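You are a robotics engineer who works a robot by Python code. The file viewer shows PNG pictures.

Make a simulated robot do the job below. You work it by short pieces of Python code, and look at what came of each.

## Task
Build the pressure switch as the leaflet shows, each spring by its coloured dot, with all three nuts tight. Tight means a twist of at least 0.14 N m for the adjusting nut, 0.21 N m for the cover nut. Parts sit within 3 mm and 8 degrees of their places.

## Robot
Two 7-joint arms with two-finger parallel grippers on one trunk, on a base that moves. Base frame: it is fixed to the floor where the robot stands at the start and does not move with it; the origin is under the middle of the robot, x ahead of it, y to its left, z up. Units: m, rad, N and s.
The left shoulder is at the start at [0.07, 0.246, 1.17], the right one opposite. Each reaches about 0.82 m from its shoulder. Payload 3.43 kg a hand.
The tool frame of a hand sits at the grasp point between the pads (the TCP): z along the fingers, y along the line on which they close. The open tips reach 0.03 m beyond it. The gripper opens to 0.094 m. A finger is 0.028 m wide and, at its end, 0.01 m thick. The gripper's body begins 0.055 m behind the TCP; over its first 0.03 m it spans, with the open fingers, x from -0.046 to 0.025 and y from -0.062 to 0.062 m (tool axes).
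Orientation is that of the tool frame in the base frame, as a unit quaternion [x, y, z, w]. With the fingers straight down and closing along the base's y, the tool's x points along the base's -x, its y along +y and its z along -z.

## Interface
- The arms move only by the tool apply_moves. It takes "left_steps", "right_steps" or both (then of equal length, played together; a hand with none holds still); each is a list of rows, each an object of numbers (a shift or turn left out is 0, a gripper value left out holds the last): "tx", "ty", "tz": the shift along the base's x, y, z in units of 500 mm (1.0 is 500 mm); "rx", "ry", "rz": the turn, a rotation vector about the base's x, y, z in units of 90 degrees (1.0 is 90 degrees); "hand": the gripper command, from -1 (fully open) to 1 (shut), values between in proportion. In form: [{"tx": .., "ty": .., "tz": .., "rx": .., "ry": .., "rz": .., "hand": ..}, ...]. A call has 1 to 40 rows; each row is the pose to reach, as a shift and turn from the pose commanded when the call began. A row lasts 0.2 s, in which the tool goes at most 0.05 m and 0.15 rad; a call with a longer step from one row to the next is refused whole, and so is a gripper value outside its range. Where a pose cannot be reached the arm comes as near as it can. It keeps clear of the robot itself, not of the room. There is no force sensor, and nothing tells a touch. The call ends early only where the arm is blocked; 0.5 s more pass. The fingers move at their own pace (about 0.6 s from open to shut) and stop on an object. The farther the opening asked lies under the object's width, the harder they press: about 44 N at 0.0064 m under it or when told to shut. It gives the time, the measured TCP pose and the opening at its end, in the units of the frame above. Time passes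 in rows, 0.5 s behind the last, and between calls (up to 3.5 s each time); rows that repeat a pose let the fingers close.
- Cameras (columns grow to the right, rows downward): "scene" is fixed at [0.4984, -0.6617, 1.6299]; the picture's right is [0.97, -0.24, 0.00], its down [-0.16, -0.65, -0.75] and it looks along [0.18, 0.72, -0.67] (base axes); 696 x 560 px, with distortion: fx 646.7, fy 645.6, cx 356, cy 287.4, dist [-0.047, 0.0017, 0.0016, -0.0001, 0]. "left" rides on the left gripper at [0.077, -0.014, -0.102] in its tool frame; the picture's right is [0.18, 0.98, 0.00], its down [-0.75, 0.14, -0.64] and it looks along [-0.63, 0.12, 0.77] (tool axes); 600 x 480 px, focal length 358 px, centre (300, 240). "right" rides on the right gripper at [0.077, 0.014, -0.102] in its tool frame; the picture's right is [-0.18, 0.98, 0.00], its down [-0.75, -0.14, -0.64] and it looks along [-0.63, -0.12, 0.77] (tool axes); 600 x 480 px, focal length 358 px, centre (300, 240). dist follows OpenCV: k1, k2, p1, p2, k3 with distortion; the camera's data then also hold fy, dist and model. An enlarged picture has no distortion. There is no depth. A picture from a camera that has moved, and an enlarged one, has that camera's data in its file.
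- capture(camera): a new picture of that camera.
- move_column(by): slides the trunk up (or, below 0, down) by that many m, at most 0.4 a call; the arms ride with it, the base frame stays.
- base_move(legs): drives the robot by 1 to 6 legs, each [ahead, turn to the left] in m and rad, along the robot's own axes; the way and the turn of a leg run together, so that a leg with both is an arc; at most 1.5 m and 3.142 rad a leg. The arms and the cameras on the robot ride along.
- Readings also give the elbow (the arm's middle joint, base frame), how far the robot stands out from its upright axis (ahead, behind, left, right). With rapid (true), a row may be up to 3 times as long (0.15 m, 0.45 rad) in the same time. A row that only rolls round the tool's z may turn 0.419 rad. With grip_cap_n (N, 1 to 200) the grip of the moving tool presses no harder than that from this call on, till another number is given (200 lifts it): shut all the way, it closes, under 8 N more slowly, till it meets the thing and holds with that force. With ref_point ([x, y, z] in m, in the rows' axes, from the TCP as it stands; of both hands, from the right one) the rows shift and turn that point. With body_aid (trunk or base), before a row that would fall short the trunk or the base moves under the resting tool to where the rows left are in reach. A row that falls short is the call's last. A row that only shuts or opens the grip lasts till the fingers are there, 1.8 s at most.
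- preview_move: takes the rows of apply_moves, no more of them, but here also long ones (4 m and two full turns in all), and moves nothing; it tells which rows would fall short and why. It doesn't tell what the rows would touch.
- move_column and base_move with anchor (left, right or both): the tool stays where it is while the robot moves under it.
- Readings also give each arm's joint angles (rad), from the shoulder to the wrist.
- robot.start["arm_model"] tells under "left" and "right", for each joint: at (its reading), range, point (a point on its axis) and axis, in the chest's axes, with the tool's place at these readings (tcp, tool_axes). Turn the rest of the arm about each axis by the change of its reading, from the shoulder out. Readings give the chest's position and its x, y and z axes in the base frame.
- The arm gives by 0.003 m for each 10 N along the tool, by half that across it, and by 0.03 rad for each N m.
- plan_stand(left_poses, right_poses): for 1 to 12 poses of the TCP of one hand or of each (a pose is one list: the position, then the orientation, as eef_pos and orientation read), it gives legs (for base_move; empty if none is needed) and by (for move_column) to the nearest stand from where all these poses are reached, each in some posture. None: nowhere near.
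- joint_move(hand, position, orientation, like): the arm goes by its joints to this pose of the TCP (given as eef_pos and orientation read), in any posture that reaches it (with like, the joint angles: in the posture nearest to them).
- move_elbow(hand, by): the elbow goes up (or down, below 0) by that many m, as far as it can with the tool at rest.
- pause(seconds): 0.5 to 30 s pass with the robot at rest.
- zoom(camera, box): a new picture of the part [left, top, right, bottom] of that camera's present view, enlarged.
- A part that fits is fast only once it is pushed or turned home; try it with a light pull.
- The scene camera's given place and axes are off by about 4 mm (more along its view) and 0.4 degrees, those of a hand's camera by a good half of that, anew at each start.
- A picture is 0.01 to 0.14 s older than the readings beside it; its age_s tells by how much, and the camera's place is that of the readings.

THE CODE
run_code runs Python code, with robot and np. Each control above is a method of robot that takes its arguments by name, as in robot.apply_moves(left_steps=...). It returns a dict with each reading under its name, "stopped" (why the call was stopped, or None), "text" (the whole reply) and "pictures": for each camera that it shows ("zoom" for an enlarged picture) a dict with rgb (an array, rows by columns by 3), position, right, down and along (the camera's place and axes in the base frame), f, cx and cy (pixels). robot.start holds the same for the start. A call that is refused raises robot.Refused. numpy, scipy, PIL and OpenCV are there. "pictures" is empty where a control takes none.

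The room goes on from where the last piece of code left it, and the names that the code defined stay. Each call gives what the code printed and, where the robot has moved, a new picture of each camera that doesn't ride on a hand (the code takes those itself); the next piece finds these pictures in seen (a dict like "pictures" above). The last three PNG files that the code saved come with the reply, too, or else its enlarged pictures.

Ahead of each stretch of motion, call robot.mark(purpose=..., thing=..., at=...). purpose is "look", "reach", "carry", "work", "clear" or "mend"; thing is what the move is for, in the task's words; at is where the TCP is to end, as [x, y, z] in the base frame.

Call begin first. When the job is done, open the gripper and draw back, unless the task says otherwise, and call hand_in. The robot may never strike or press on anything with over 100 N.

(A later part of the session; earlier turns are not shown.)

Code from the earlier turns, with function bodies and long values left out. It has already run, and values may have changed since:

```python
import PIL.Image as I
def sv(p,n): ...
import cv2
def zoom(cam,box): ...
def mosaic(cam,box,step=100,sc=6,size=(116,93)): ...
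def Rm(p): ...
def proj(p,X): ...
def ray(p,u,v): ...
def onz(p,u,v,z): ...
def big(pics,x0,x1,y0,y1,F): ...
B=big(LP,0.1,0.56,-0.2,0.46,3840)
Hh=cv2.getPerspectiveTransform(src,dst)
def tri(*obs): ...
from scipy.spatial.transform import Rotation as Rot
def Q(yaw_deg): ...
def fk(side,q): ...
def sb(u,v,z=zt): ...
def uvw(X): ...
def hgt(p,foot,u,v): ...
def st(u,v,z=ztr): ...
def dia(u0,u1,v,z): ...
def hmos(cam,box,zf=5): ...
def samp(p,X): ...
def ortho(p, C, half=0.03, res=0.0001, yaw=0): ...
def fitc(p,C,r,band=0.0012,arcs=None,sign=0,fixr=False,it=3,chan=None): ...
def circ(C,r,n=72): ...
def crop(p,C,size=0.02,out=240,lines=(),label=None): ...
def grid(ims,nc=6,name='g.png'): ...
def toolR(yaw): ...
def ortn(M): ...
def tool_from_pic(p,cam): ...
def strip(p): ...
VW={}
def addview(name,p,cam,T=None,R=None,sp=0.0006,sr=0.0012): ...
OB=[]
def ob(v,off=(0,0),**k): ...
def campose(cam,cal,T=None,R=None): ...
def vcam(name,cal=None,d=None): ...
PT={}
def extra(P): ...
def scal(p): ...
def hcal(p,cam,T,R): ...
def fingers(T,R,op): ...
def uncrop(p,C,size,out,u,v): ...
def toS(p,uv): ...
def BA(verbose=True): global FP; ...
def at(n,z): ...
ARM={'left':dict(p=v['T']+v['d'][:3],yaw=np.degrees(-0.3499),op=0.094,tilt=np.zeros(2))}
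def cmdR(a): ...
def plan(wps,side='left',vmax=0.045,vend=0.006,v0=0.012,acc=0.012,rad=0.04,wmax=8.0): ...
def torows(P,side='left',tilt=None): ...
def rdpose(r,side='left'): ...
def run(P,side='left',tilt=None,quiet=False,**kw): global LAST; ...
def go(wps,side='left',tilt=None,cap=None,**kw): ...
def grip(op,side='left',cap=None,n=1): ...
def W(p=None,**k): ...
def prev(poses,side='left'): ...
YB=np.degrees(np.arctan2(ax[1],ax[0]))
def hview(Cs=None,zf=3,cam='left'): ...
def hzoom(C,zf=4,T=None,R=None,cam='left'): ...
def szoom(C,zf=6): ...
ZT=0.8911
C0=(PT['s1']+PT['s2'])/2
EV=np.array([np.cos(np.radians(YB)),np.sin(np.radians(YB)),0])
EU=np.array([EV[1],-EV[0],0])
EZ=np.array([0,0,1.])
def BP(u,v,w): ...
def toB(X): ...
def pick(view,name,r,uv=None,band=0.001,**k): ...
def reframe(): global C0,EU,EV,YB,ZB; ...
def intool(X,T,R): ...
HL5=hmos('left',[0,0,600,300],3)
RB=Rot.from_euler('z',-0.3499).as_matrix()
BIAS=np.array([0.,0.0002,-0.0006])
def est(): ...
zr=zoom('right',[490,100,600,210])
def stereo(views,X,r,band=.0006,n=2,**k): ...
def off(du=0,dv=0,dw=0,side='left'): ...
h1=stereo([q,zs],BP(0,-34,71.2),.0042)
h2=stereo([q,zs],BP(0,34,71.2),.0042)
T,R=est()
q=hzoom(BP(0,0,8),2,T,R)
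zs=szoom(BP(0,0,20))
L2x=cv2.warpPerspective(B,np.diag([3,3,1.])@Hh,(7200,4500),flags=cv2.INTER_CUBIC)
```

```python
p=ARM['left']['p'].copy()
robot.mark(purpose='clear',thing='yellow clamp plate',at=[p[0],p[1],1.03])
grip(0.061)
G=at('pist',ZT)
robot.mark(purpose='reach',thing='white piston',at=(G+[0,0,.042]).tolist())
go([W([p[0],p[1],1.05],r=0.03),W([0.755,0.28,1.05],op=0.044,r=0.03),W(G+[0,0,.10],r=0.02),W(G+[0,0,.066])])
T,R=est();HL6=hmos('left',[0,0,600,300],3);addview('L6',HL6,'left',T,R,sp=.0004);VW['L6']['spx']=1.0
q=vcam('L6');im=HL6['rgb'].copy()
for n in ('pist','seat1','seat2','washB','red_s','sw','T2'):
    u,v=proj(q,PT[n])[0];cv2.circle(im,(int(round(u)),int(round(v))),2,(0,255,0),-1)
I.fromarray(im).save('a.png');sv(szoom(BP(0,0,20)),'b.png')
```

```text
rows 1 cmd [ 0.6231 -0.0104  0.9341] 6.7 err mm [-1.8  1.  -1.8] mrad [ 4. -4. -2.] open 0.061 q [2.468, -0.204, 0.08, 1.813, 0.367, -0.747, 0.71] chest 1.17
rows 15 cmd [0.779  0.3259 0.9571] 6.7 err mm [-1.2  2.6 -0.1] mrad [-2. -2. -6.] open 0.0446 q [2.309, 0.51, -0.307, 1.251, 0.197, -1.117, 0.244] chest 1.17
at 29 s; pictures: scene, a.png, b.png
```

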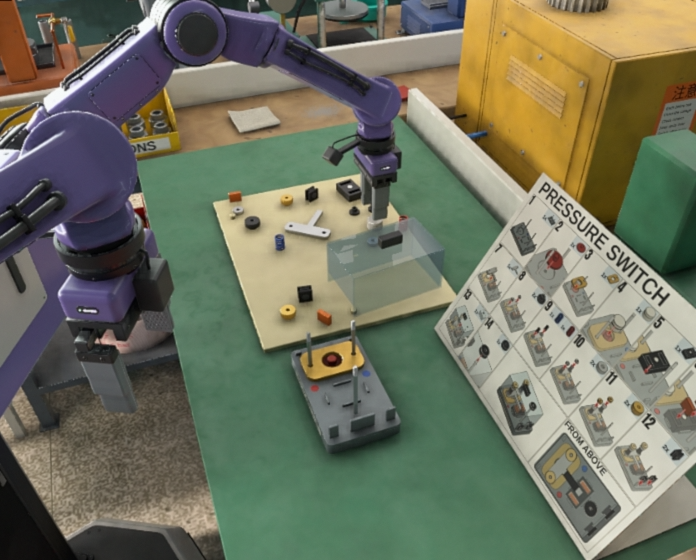

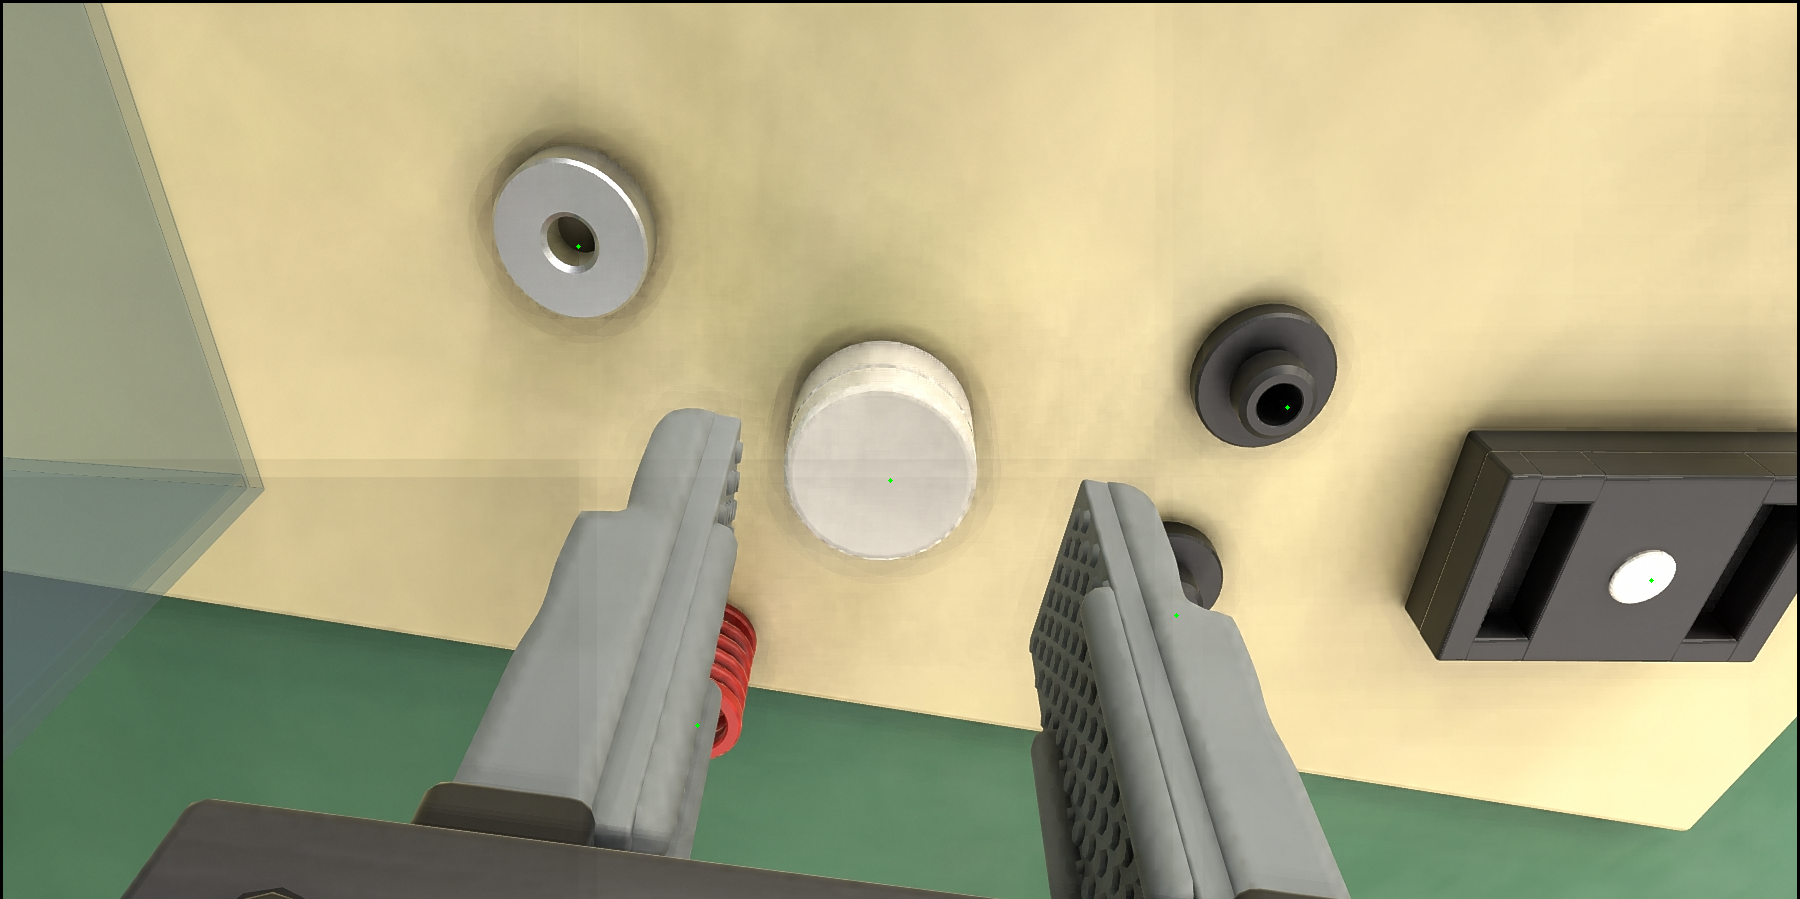

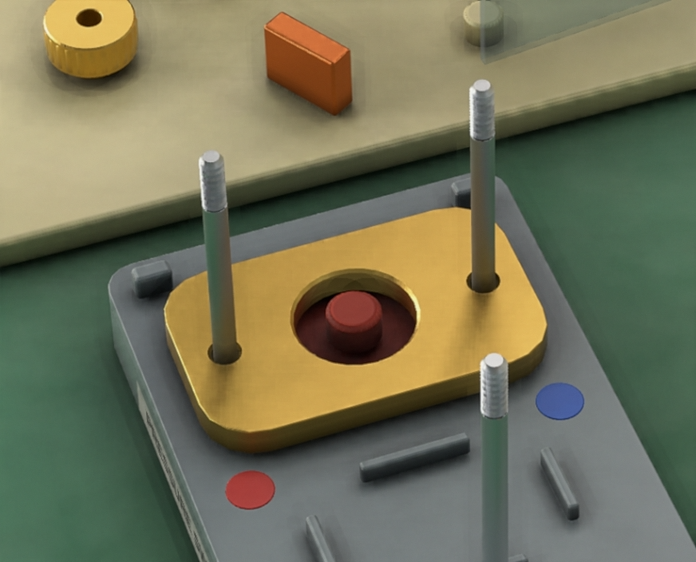

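```python
pick('L6','washB',.0042,(570,242),.0005);pick('L6','seat1',.0035,(1280,404),.0005);pick('L6','sw',.005,(1642.5,577),.0005);pick('L6','pist',.0145,(881,473),.0008,arcs=[(-80,80)],fixr=True)
BA();reframe()
def vT(n):
    v=VW[n];return v['T']+v['d'][:3],Rot.from_rotvec(v['d'][3:]).as_matrix()@v['R']
T,R=vT('L6');b=T-ARM['left']['p'];print('bias',b*1000,PT['pist'],PT['washB'],PT['washA'])
ZT=PT['washB'][2]-0.008;print(ZT)
G=at('pist',ZT);g=G+[0,0,.0415]-b
go([W(g,v=.012)],vend=.004);grip(0,cap=15)
T,R=est();q=hzoom(G+[0,0,.018],4,T,R);Cx,r_,e=fitc(q,G+[0,0,.018],.0143,0.001,arcs=[(-40,50),(140,220)]);print(intool(Cx,T,R),r_,e)
sv(q,'a.png')
```

```text
L6 washB [569. 243.] 4.17 0.02
L6 seat1 [1279.4  404.4] 3.43 0.055
L6 sw [1642.1  577.6] 4.99 0.021
L6 pist [880.5 478.7] 14.5 0.056
S rms px 0.51 [] 
L0 rms px 0.51 [] [ 0.18 -0.04  0.22 -0.38 -0.74  0.3 ]
L1 rms px 0.32 [] [-0.61 -0.23 -0.27 -0.95  0.35 -1.05]
R0 rms px 0.23 [] [-0.23  0.45 -0.12  0.16 -0.02  0.4 ]
R1 rms px 0.29 [] [ 0.47 -0.65 -0.15 -0.22  0.44 -0.85]
L2 rms px 0.54 [] [ 0.44 -0.   -0.31  0.43  0.26 -0.56]
L3 rms px 0.21 [] [ 0.3  -0.77 -0.12  0.37  0.16  0.17]
L4 rms px 0.15 [] [-0.3  -0.1   0.05 -0.   -0.01  0.04]
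L5 rms px 0.25 [] [-0.11 -0.09  0.15  0.21  0.1  -0.08]
L6 rms px 0.43 [] [-0.06  0.72  0.2   0.49  0.05  0.18]
finger L1 [0.2 1.8];finger L1 [-0.5  2.3];finger L1 [ 2.3 -1.8];finger L1 [-1.5 -2.3];finger S [0.7 0.2];finger S [ 2.4 -0. ];finger S [-3.3  1.2];{'scene': array([ 3.58,  5.66, -2.48,  9.44,  1.12, -2.06]), 'left': array([ 0.01,  0.91, -0.54,  2.33, -1.87, -0.97]), 'right': array([-3.97,  0.26,  2.01,  1.09,  1.49,  2.56])} [0.0139 0.048  0.0087 0.03  ]
bias [-0.5716  1.719  -0.2491] [0.7791 0.3253 0.9085] [0.7619 0.2736 0.8987] [0.5276 0.4385 0.8987]
0.8907264193955038
rows 3 cmd [0.7797 0.3236 0.9325] 6.7 err mm [ 0.3  0.6 -1.6] mrad [-2. -2. -6.] open 0.0446 q [2.248, 0.517, -0.284, 1.239, 0.192, -1.065, 0.229] chest 1.17
rows 1 cmd [0.7797 0.3236 0.9325] 6.7 err mm [ 0.   1.  -1.5] mrad [-2. -0. -6.] open 0.0289 q [2.248, 0.518, -0.284, 1.239, 0.192, -1.066, 0.227] chest 1.17
[-0.6754 -0.0343 22.8924] 0.014240127270088715 0.04503262956193771
at 32 s; pictures: scene, a.png
```

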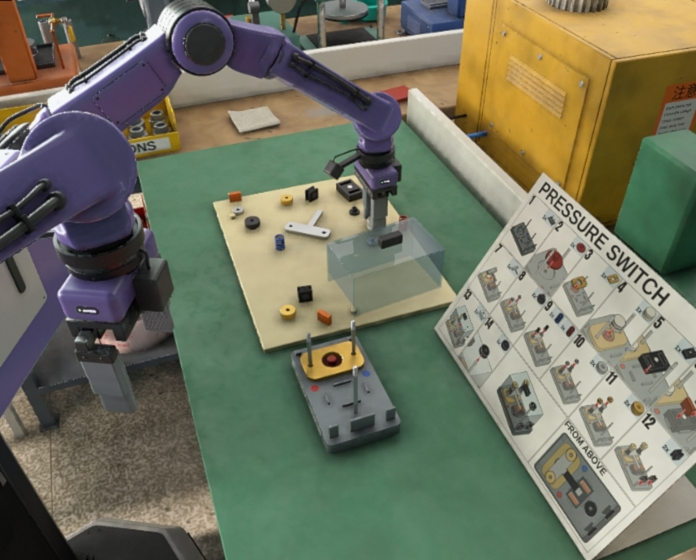

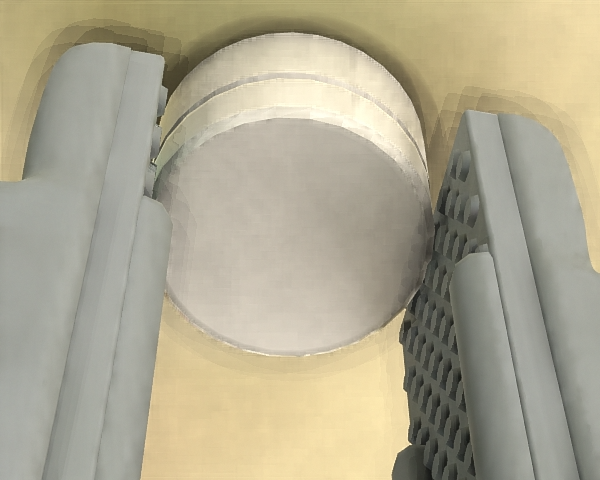

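```python
p=ARM['left']['p'].copy();BB=np.array([0.0001,-0.0002,-0.0005])
tg=BP(0,-0.7,13.5+41.3)-BB
robot.mark(purpose='carry',thing='white piston into the plate, on the diaphragm',at=(tg-[0,0,.0145]).tolist())
go([W([p[0],p[1],1.06],r=0.045),W([tg[0],tg[1],1.05],r=0.02),W(tg,v=0.03)],vend=.004)
BIAS=BB.copy()
def basepose(name,marks,zf=3,box=[0,0,600,300]):
    T,R=est();Hm=hmos('left',box,zf);addview(name,Hm,'left',T,R,sp=.0004);VW[name]['spx']=1.0
    for n in marks:
        r_={'red':.006,'blue':.006,'s1':.002,'s2':.002,'s3':.002,'nutB':.0035,'nutA':.0035,'blk':.0035}[n]
        q=vcam(name);C,r2,e=fitc(q,PT[n],r_,0.0012 if r_>.005 else .0008)
        ok=abs(r2-r_)<.00025 and e<0.05
        if ok: OB.append((name,n,proj(q,C)[0]))
        print(' ',n,'ok' if ok else 'BAD',((C-PT[n])[:2]*1000).round(2),round(r2*1000,2),round(e,3),end=';')
    BA(False);reframe();T,R=vT(name);print('\n bias',((T-ARM['left']['p'])*1000).round(2),'tilt',(Rot.from_matrix(R@toolR(ARM['left']['yaw']).T).as_rotvec()*1000).round(1))
    return vcam(name),T,R
q,T,R=basepose('L7',['red','blue','s1'])
X=T+R@np.array([-0.0007,0,0.0233]);print('pred',toB(X))
Cx,r_,e=fitc(q,X,.0143,0.001,arcs=[(-40,50),(140,170),(200,220)]);print(toB(Cx),r_,e)
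zs=szoom(BP(0,0,20))
m=[circ(Cx-[0,0,.001],.015),circ(Cx-[0,0,.018],.015),circ(BP(0,0,8),.0161)]
grid([crop(q,BP(0,0,20),.03,700,m),crop(zs,BP(0,0,20),.03,700,m)],2,'a.png')
```

```text
rows 16 cmd [ 0.6216 -0.01    0.957 ] 6.7 err mm [-0.6  0.1 -0.3] mrad [-0.  4. -4.] open 0.0289 q [2.529, -0.197, 0.086, 1.824, 0.386, -0.81, 0.723] chest 1.17
  red ok [-0.08  0.13] 5.98 0.002;  blue BAD [0.12 0.05] 5.96 0.154;  s1 ok [0.05 0.36] 1.97 0.018;
 bias [-0.05 -0.32 -0.59] tilt [-0.6  2.3 -4.4]
pred [ 0.2472 -0.2343 31.3532]
[ 0.111  -0.8152 31.3532] 0.014793554029891316 0.06874207554216277
at 36 s; pictures: scene, a.png
```

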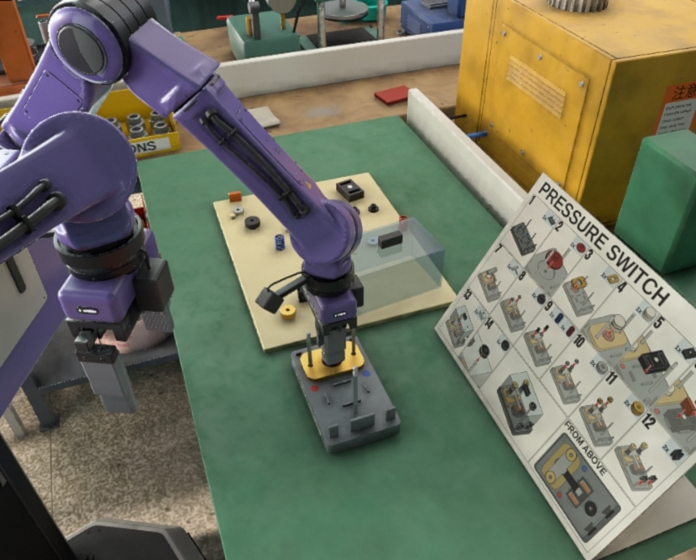

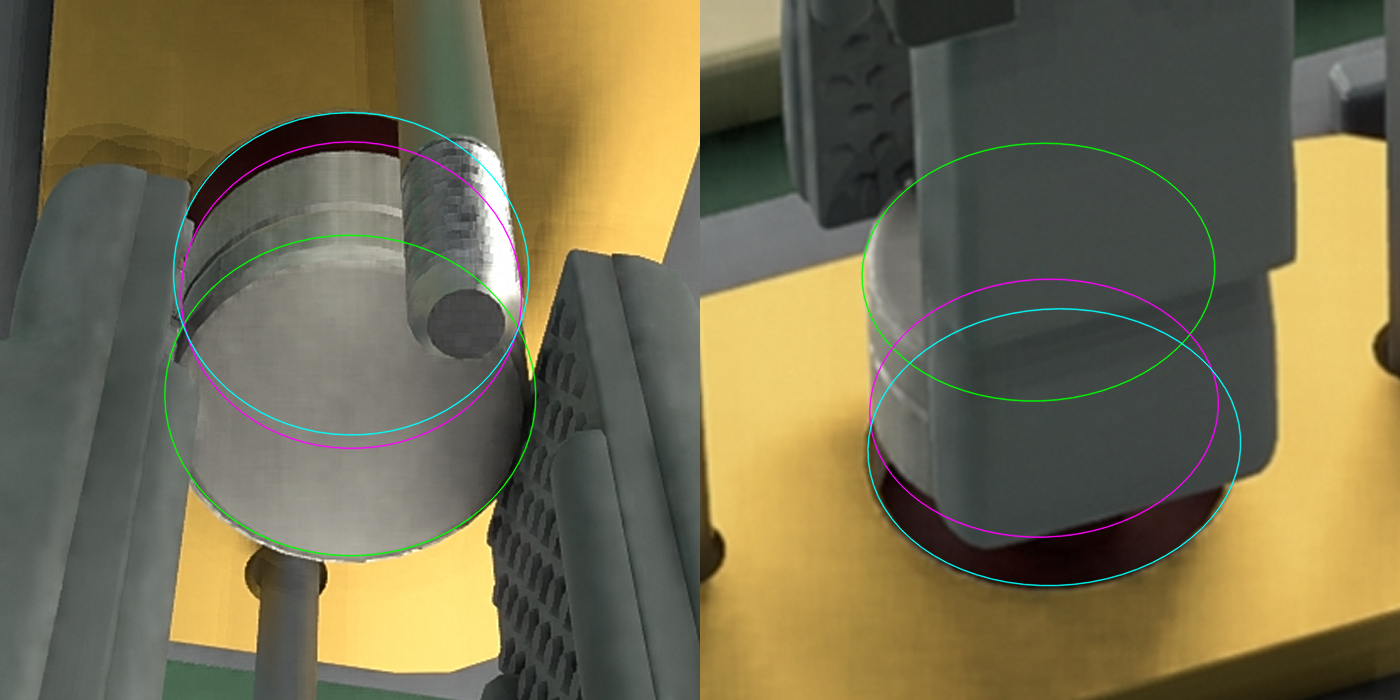

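```python
go([W(off(-.15,0.1,-14.4),v=.004)],vend=.003,v0=.004)
T,R=est();q=hzoom(BP(0,0,15),3,T,R);zs=szoom(BP(0,0,20))
m=[circ(BP(0,0,16.2),.015),circ(BP(0,0,8),.0161)]
grid([crop(q,BP(0,0,12),.03,700,m),crop(zs,BP(0,0,12),.03,700,m)],2,'a.png')
# switch block on the tray
q1=vcam('L1');q0=vcam('L0');qs=vcam('S')
cs=[tri((q1,1500+1012,515),(q0,1000+439,1048)),tri((q1,1500+1280,402),(q0,1000+614,1034)),tri((q1,1500+1285,548),(q0,1000+622,1115)),tri((q1,1500+1030,650),(q0,1000+451,1128))]
for c_ in cs: print(c_)
I.fromarray(ortho(q1,at('sw',ZT+.016),0.04,0.0001,0)).save('b.png')
```

```text
rows 4 cmd [ 0.6217 -0.0099  0.9426] 6.7 err mm [-0.4  0.3 -1.3] mrad [-0.  4. -4.] open 0.0289 q [2.494, -0.199, 0.082, 1.822, 0.379, -0.771, 0.709] chest 1.17
(array([0.7509, 0.4189, 0.907 ]), [0.0, 0.0])
(array([0.7351, 0.4715, 0.9069]), [0.1, 0.1])
(array([0.769 , 0.4819, 0.9071]), [0.1, 0.1])
(array([0.7839, 0.4283, 0.9086]), [0.1, 0.1])
at 37 s; pictures: scene, a.png, b.png
```

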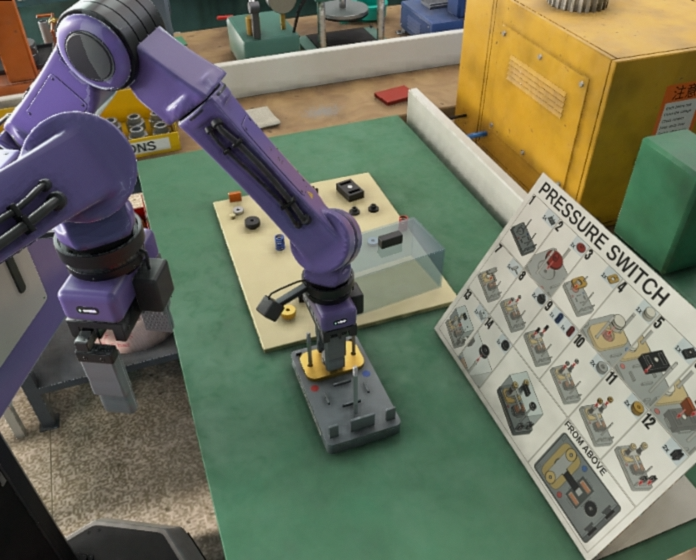

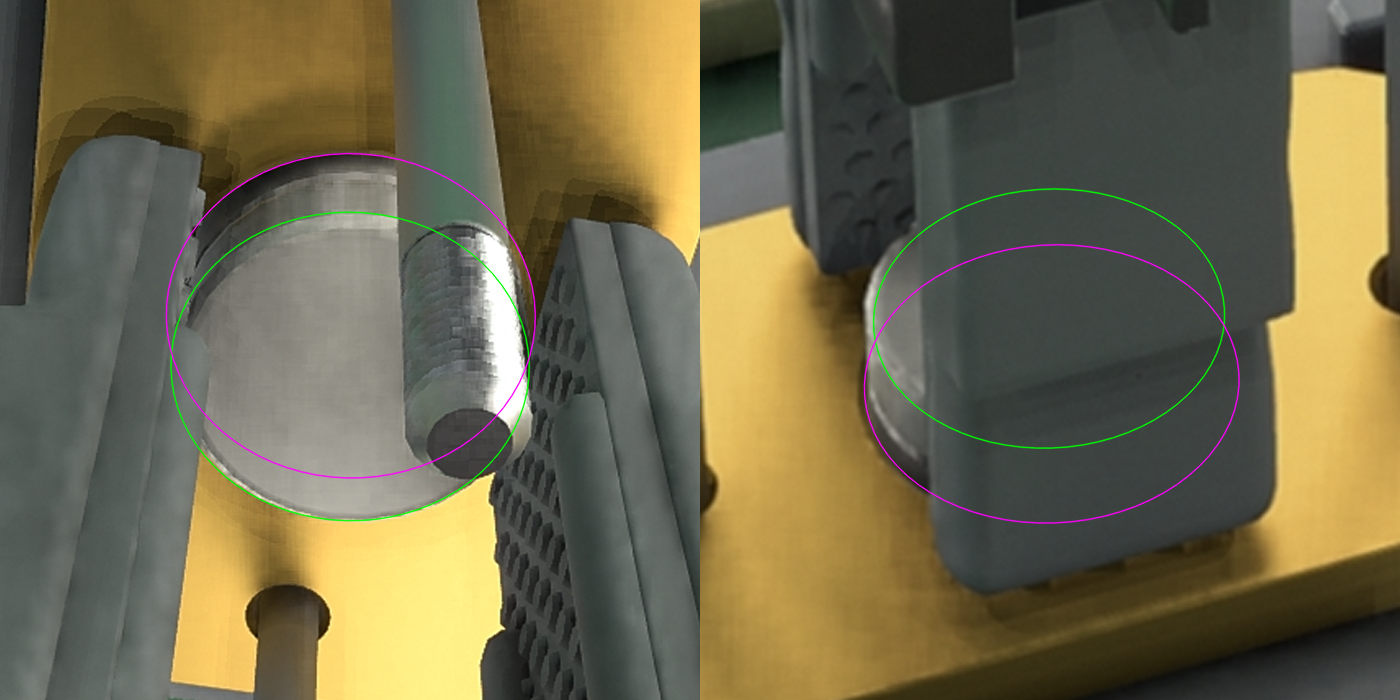

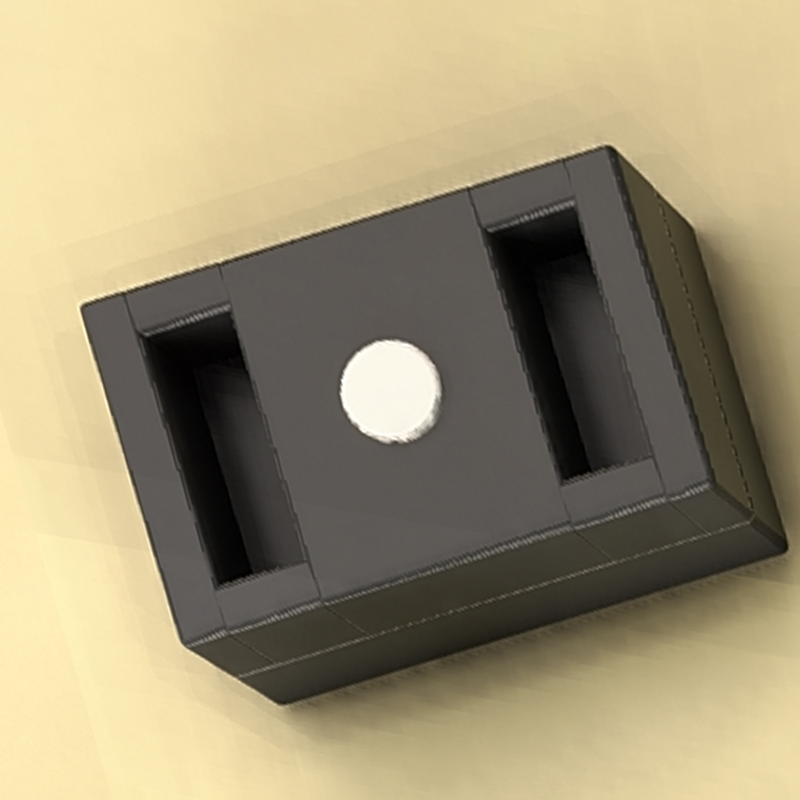

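```python
p=ARM['left']['p'].copy()
robot.mark(purpose='clear',thing='white piston',at=[p[0],p[1],1.03])
grip(0.042)
G=at('sw',ZT);BT=np.array([-0.0005,0.0014,-0.0004])
robot.mark(purpose='reach',thing='switch block',at=(G+[0,0,.0385]).tolist())
go([W([p[0],p[1],1.045],r=0.03),W([0.72,0.36,1.045],op=0.072,yaw=16.6,r=0.05),W(G+[0,0,.09]-BT,r=0.02),W(G+[0,0,.062]-BT)])
BIAS=BT.copy()
T,R=est();HL8=hmos('left',[0,0,600,300],3);addview('L8',HL8,'left',T,R,sp=.0005);VW['L8']['spx']=1.0
pick('L8','sw',.005,None,.001)
BA(False);reframe();T,R=vT('L8');b=T-ARM['left']['p'];print(b*1000,PT['sw'])
I.fromarray(ortho(vcam('L8'),at('sw',ZT+.0163),0.04,0.0001,16.6)).save('a.png')
I.fromarray(np.hstack([ortho(vcam(n),BP(64,0,5),0.04,0.0001,YB) for n in ('L3','L5')])).save('b.png')
sv(szoom(BP(0,0,20)),'c.png')
```

```text
rows 1 cmd [ 0.6217 -0.0099  0.9426] 6.7 err mm [-0.4  0.2 -1.6] mrad [-0.  4. -4.] open 0.0418 q [2.494, -0.201, 0.082, 1.822, 0.379, -0.77, 0.709] chest 1.17
rows 17 cmd [0.7601 0.4486 0.9531] 16.6 err mm [-0.4  0.4  0.2] mrad [-0.  2. -5.] open 0.0722 q [2.311, 0.702, -0.428, 1.098, 0.222, -1.196, 0.223] chest 1.17
L8 sw [906.2 494.6] 4.98 0.054
[-0.4953  0.247  -0.3224] [0.7596 0.4505 0.9082]
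at 41 s; pictures: scene, a.png, b.png, c.png
```

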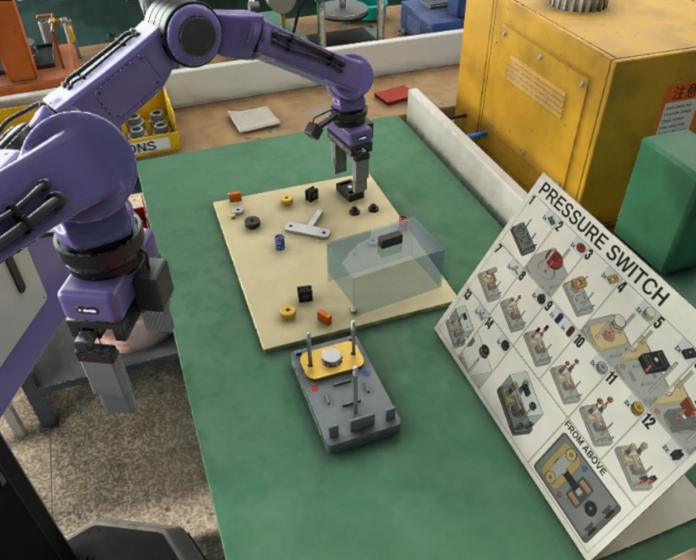

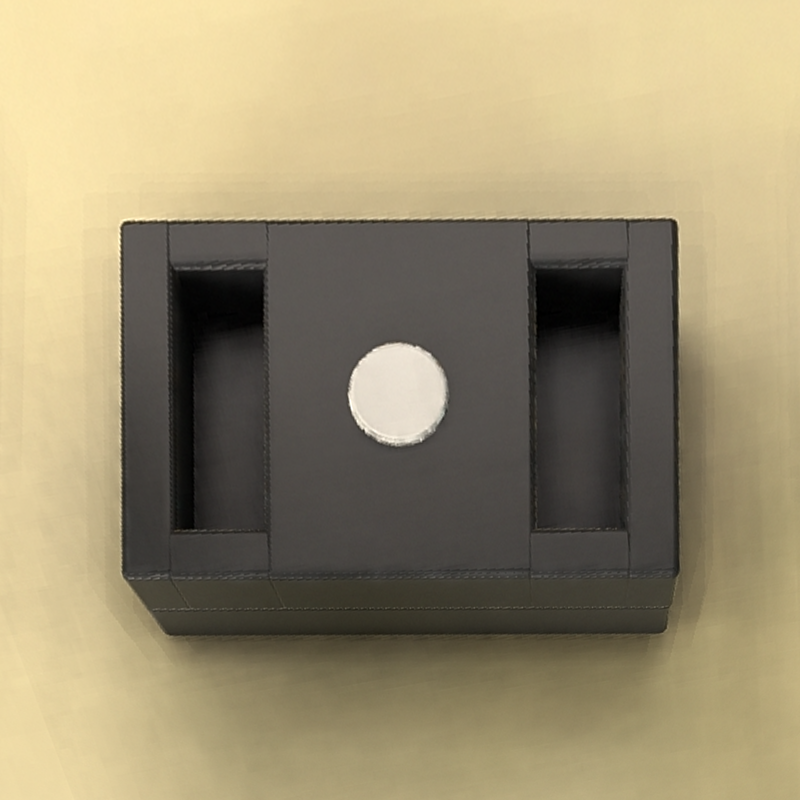

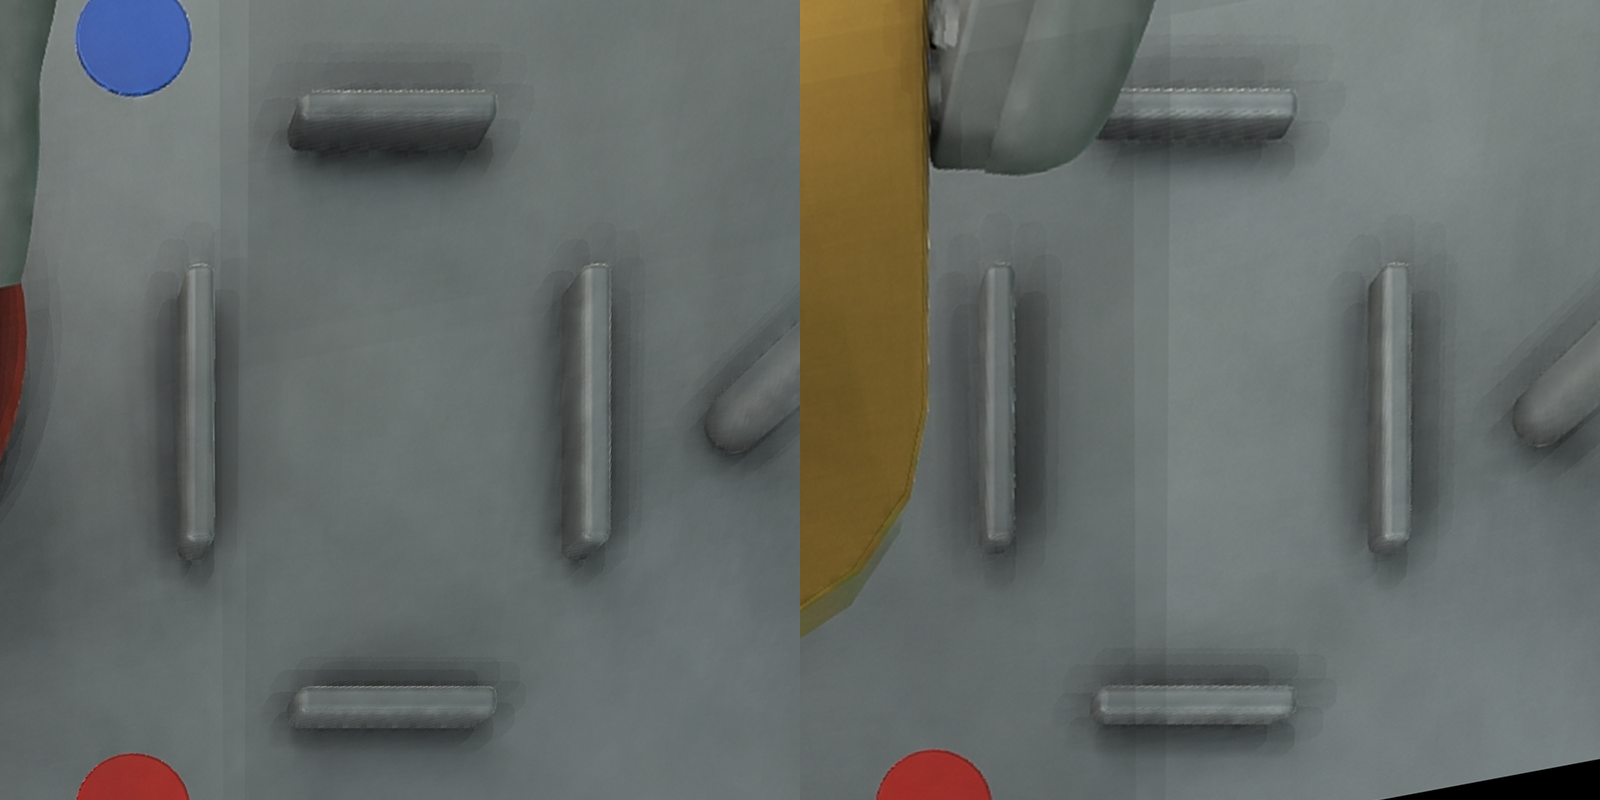

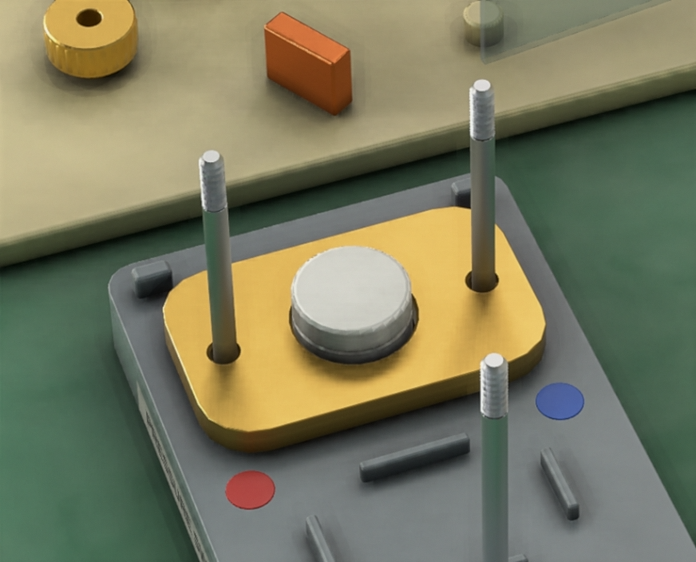

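```python
G=at('sw',ZT);g=G+[0,0,.0385]-b
go([W(g,v=.012)],vend=.004);grip(0,cap=20)
BIAS=b.copy();T,R=est();q=hzoom(G+[0,0,.018],2,T,R);Cx,r_,e=fitc(q,G+[0,0,.0175],.005,0.001);SWt=intool(Cx,T,R);print(SWt,r_,e)
p=ARM['left']['p'].copy();BIAS=np.array([0.,-0.0002,-0.0005])
yw=YB+90;tg=BP(63.8,0,5+4+17.5)-toolR(yw)@SWt/1000-BIAS
robot.mark(purpose='carry',thing='switch block into its pocket between the ribs',at=(tg-[0,0,.009]).tolist())
go([W([p[0],p[1],1.06],r=0.05),W([tg[0],tg[1]+0.04,1.062],yaw=yw,r=0.03),W([tg[0],tg[1],1.04],r=0.015),W(tg,v=0.03)],vend=.004)
q,T,R=basepose('L9',['red','blue','s1','s2','s3'])
sv(q,'a.png');sv(szoom(BP(64,0,10)),'b.png');sv(zoom('right',[460,100,580,196]),'c.png')
```

```text
rows 3 cmd [0.7601 0.4503 0.9295] 16.6 err mm [ 0.   0.1 -1.4] mrad [-2. -2. -1.] open 0.0722 q [2.246, 0.726, -0.396, 1.077, 0.218, -1.154, 0.201] chest 1.17
rows 1 cmd [0.7601 0.4503 0.9295] 16.6 err mm [ 0.3  0.  -1. ] mrad [-2. -2. -1.] open 0.0553 q [2.244, 0.726, -0.396, 1.075, 0.22, -1.157, 0.201] chest 1.17
[ 0.2341 -0.0155 20.8414] 0.004984652510542245 0.05737950379580595
rows 20 cmd [ 0.6297 -0.073   0.9495] 96.6 err mm [-0.2  1.  -2.9] mrad [ 1. -1. -7.] open 0.0553 q [2.419, -0.258, 0.161, 1.63, 0.349, -0.887, 2.47] chest 1.1702
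  red BAD [0.2 0.3] 5.59 0.158;  blue BAD [-2.06 -0.01] 5.86 0.126;  s1 ok [0. 0.] 2.0 0.0;  s2 ok [0. 0.] 2.0 0.0;  s3 ok [0.2  0.29] 2.0 0.021;
 bias [-0.06 -0.02 -1.07] tilt [ 3.3 -1.2 -7. ]
at 48 s; pictures: scene, a.png, b.png, c.png
```

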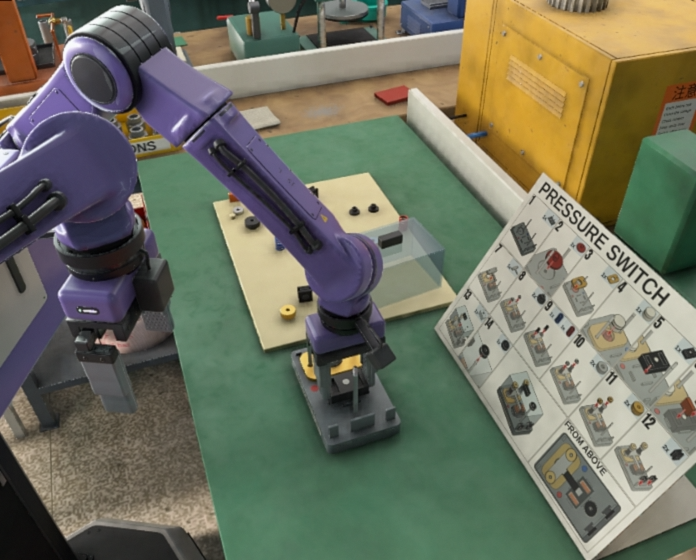

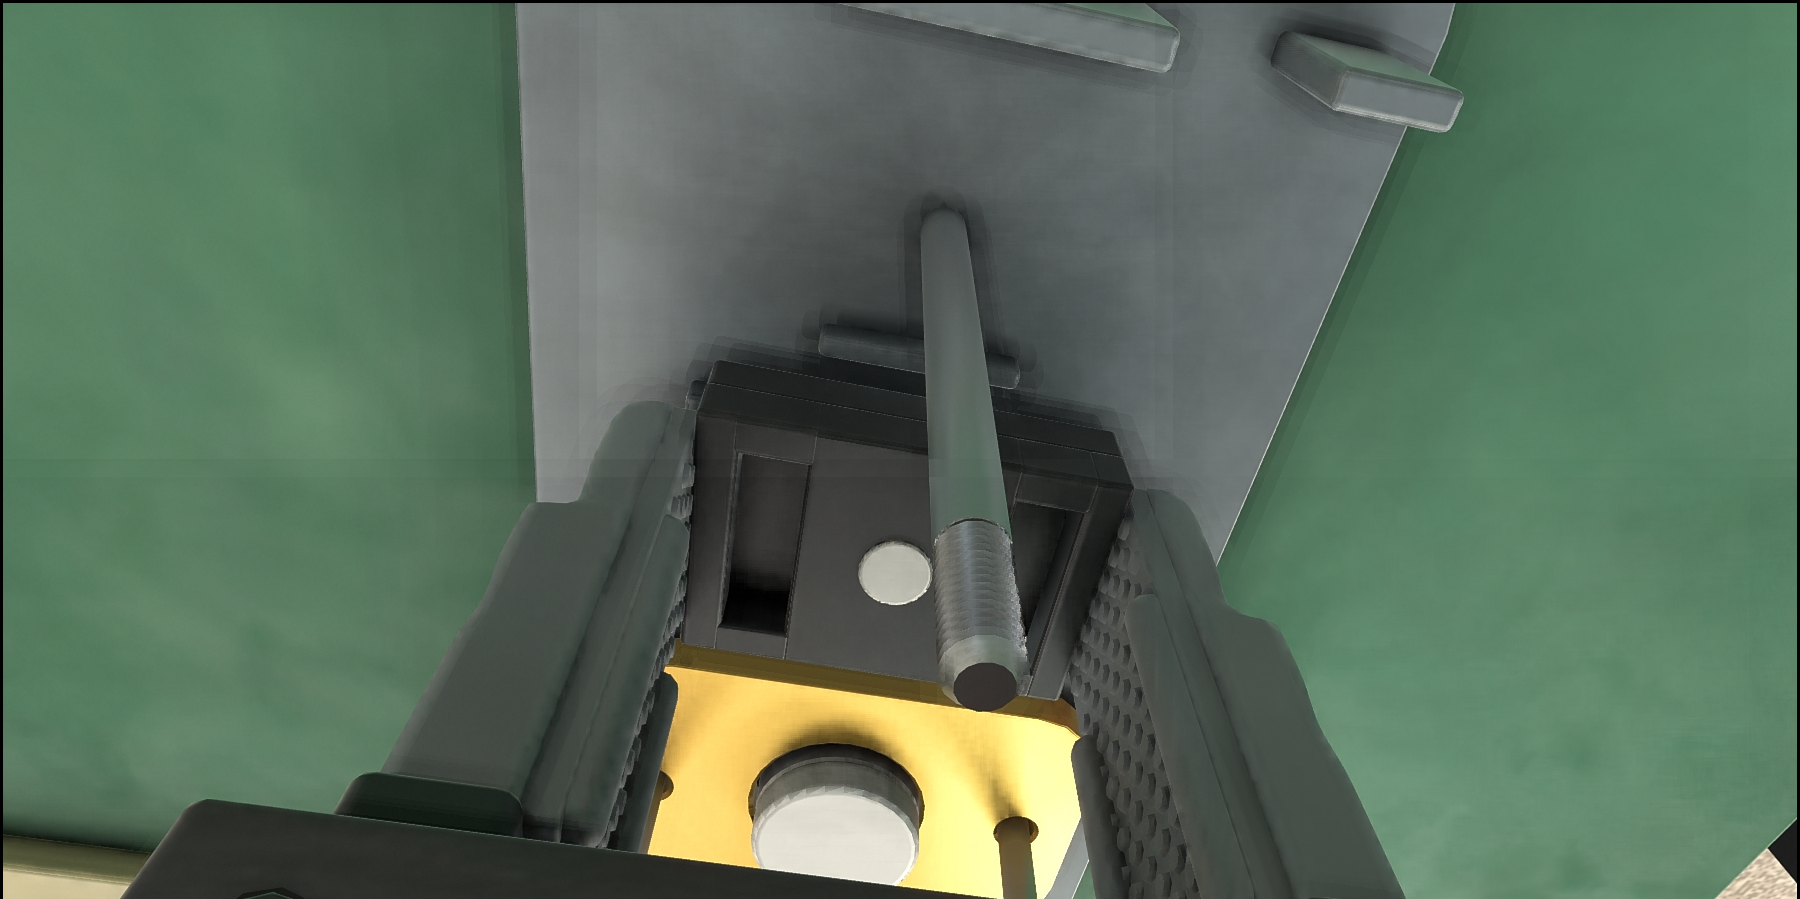

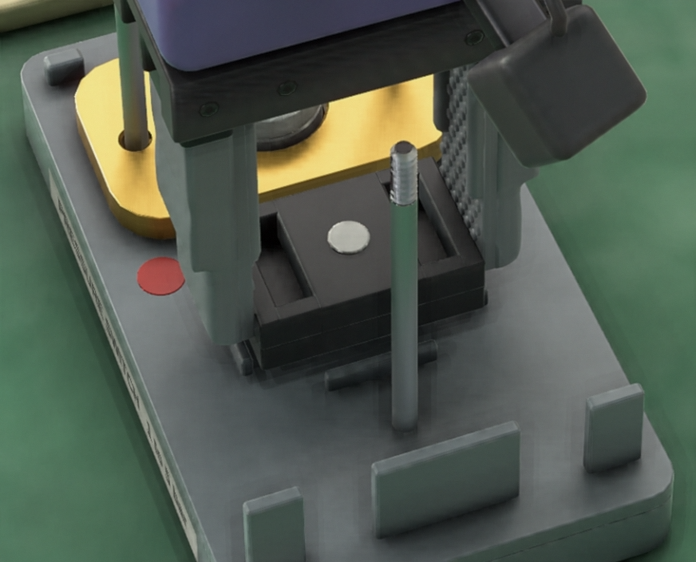

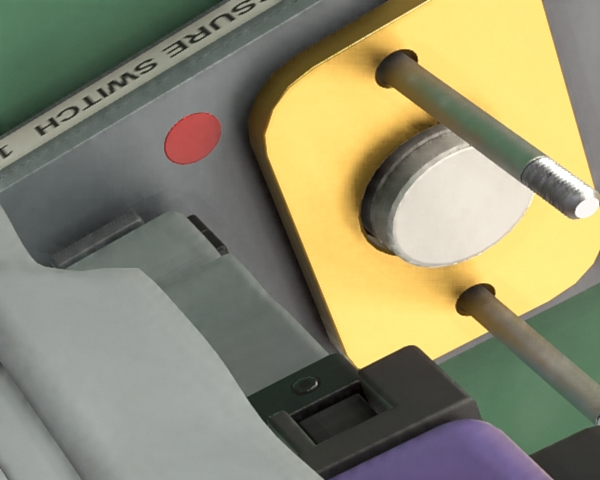

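```python
OB[:]=[o for o in OB if not(o[0]=='L9' and o[1] in('s1','s2'))]
def basepose(name,marks,zf=3,box=[0,0,600,300]):
    T,R=est();Hm=hmos('left',box,zf);addview(name,Hm,'left',T,R,sp=.0004);VW[name]['spx']=1.0
    for n in marks:
        r_={'red':.006,'blue':.006,'s1':.002,'s2':.002,'s3':.002,'nutB':.0035,'nutA':.0035,'blk':.0035}[n]
        q=vcam(name);u,v=proj(q,PT[n])[0]
        if not(15<u<Hm['rgb'].shape[1]-15 and 15<v<Hm['rgb'].shape[0]-15): print(' ',n,'out',end=';');continue
        C,r2,e=fitc(q,PT[n],r_,0.0012 if r_>.005 else .0008)
        ok=abs(r2-r_)<.00025 and 0<e<0.05
        if ok: OB.append((name,n,proj(q,C)[0]))
        print(' ',n,'ok' if ok else 'BAD',((C-PT[n])[:2]*1000).round(2),round(r2*1000,2),round(e,3),end=';')
    if any(o[0]==name for o in OB): BA(False);reframe()
    else: VW[name]['d']=np.zeros(6)
    T,R=vT(name);print('\n bias',((T-ARM['left']['p'])*1000).round(2),'tilt',(Rot.from_matrix(R@toolR(ARM['left']['yaw']).T).as_rotvec()*1000).round(1))
    return vcam(name),T,R
BA(False);reframe();T,R=vT('L9');q=vcam('L9');print((T-ARM['left']['p'])*1000)
X=T+R@SWt/1000;print('pred',toB(X));Cx,r_,e=fitc(q,X,.005,.0007);print(toB(Cx),r_,e)
zs=szoom(BP(64,0,10));Cs,r_,e=fitc(zs,X,.005,.0007);print(toB(Cs),r_,e)
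def boxl(C,ex,ey,a,b_,z0,z1):
    c=[C+sx*a*ex+sy*b_*ey for sx,sy in((1,1),(1,-1),(-1,-1),(-1,1),(1,1))];c=np.array(c)
    return [c+[0,0,z0],c+[0,0,z1]]
def rect(u0,u1,v0,v1,w): return np.array([BP(u0,v0,w),BP(u1,v0,w),BP(u1,v1,w),BP(u0,v1,w),BP(u0,v0,w)])
ribs=[rect(82.2,85.2,-14,14,5),rect(53.8,73.8,28.4,31.4,5),rect(53.8,73.8,-31.4,-28.4,5)]
m=boxl(Cx,R[:,0],R[:,1],.018,.028,-.0175,-.0015)+ribs+[rect(124,128,-17.2,17.2,26),rect(124,128,-48,-35,26),circ(BP(99.6,0,0),.003)]
grid([crop(q,BP(80,0,15),.045,900,m),crop(zs,BP(80,0,15),.045,900,m)],2,'a.png')
```

```text
[-0.1089 -0.0218 -1.2077]
pred [63.6071 -0.135  25.7915]
[63.3144 -0.0966 25.7915] 0.004847336648087564 0.05549742819450117
[62.8122 -0.3656 25.7915] 0.004930394807932678 0.055073278659475804
at 48 s; pictures: a.png
```

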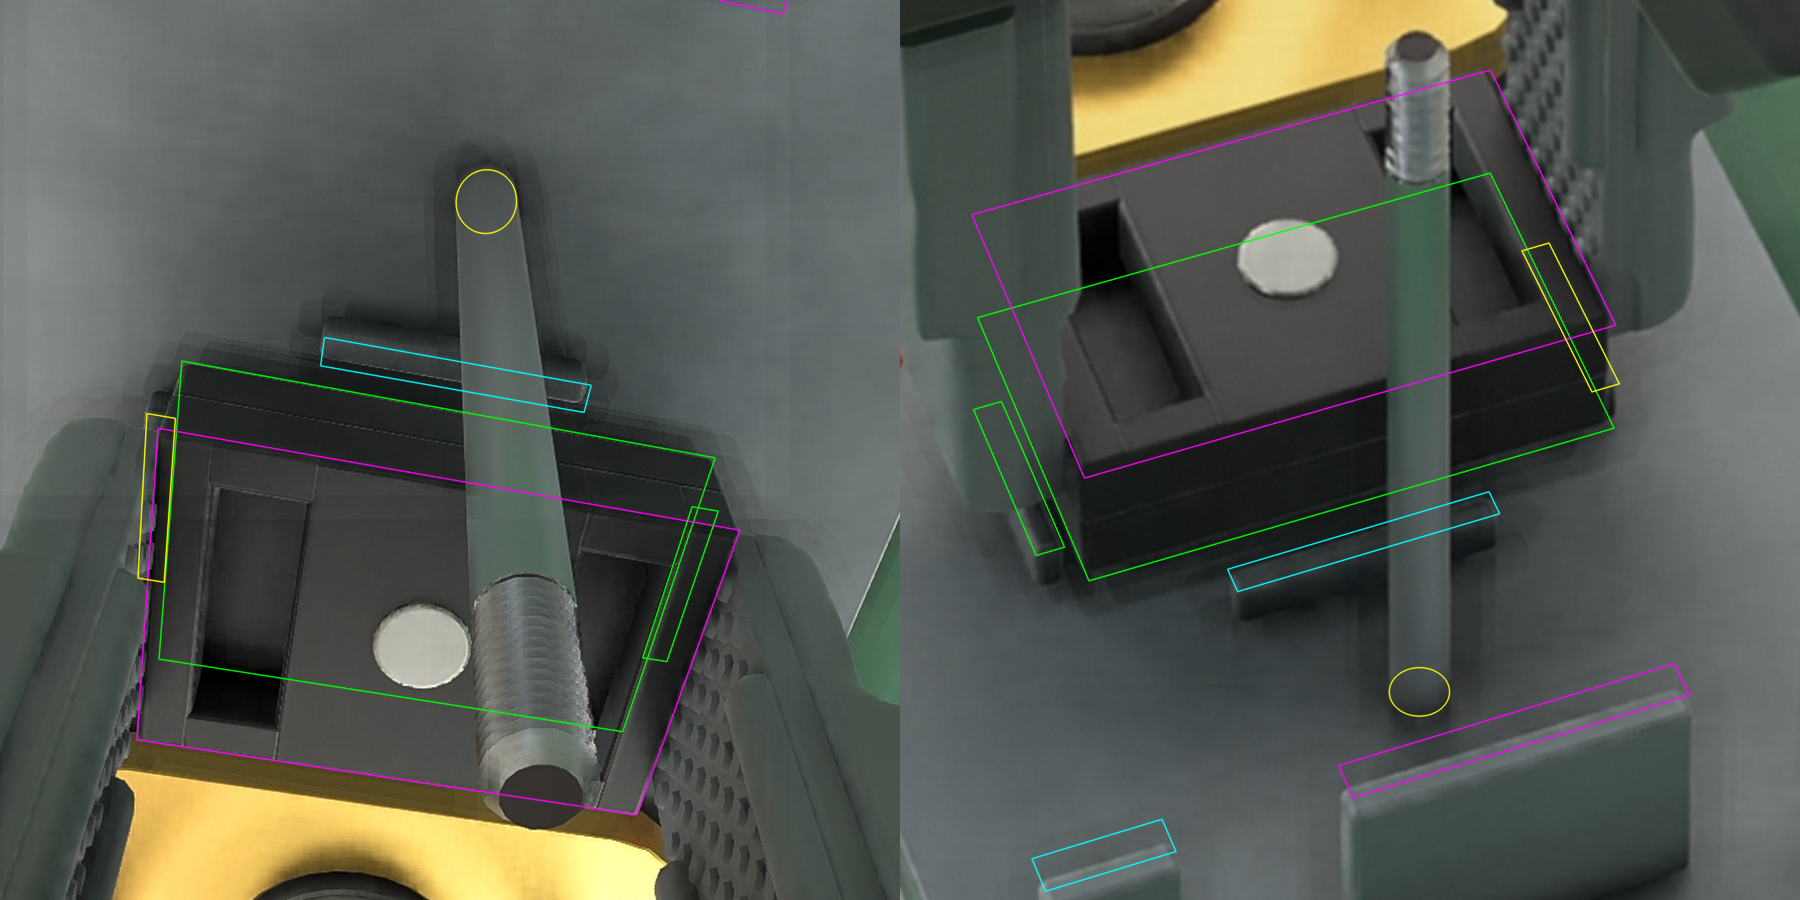

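```python
go([W(off(.25,.15,-3.0),yaw=ARM['left']['yaw']+0.35,v=.002)],vend=.002,v0=.002)
q,T,R=basepose('L10',['s3'],4,[200,60,420,260])
zs=szoom(BP(64,0,10))
def enh(im,g=0.55): return (255*(np.clip(im/160.,0,1))**g).astype(np.uint8)
I.fromarray(np.hstack([enh(ortho(p_,BP(75,0,5),0.036,0.00008,YB+90)) for p_ in (q,zs)])).save('a.png')
```

```text
rows 2 cmd [ 0.6299 -0.0732  0.9465] 96.9 err mm [-0.4  1.1 -2.3] mrad [ 4. -1. -5.] open 0.0553 q [2.416, -0.262, 0.159, 1.632, 0.353, -0.88, 2.475] chest 1.1702
  s3 ok [ 0.99 -0.23] 1.97 0.017;
 bias [-0.85  0.31 -0.8 ] tilt [ 4.  -0.4 -4.1]
at 49 s; pictures: scene, a.png
```

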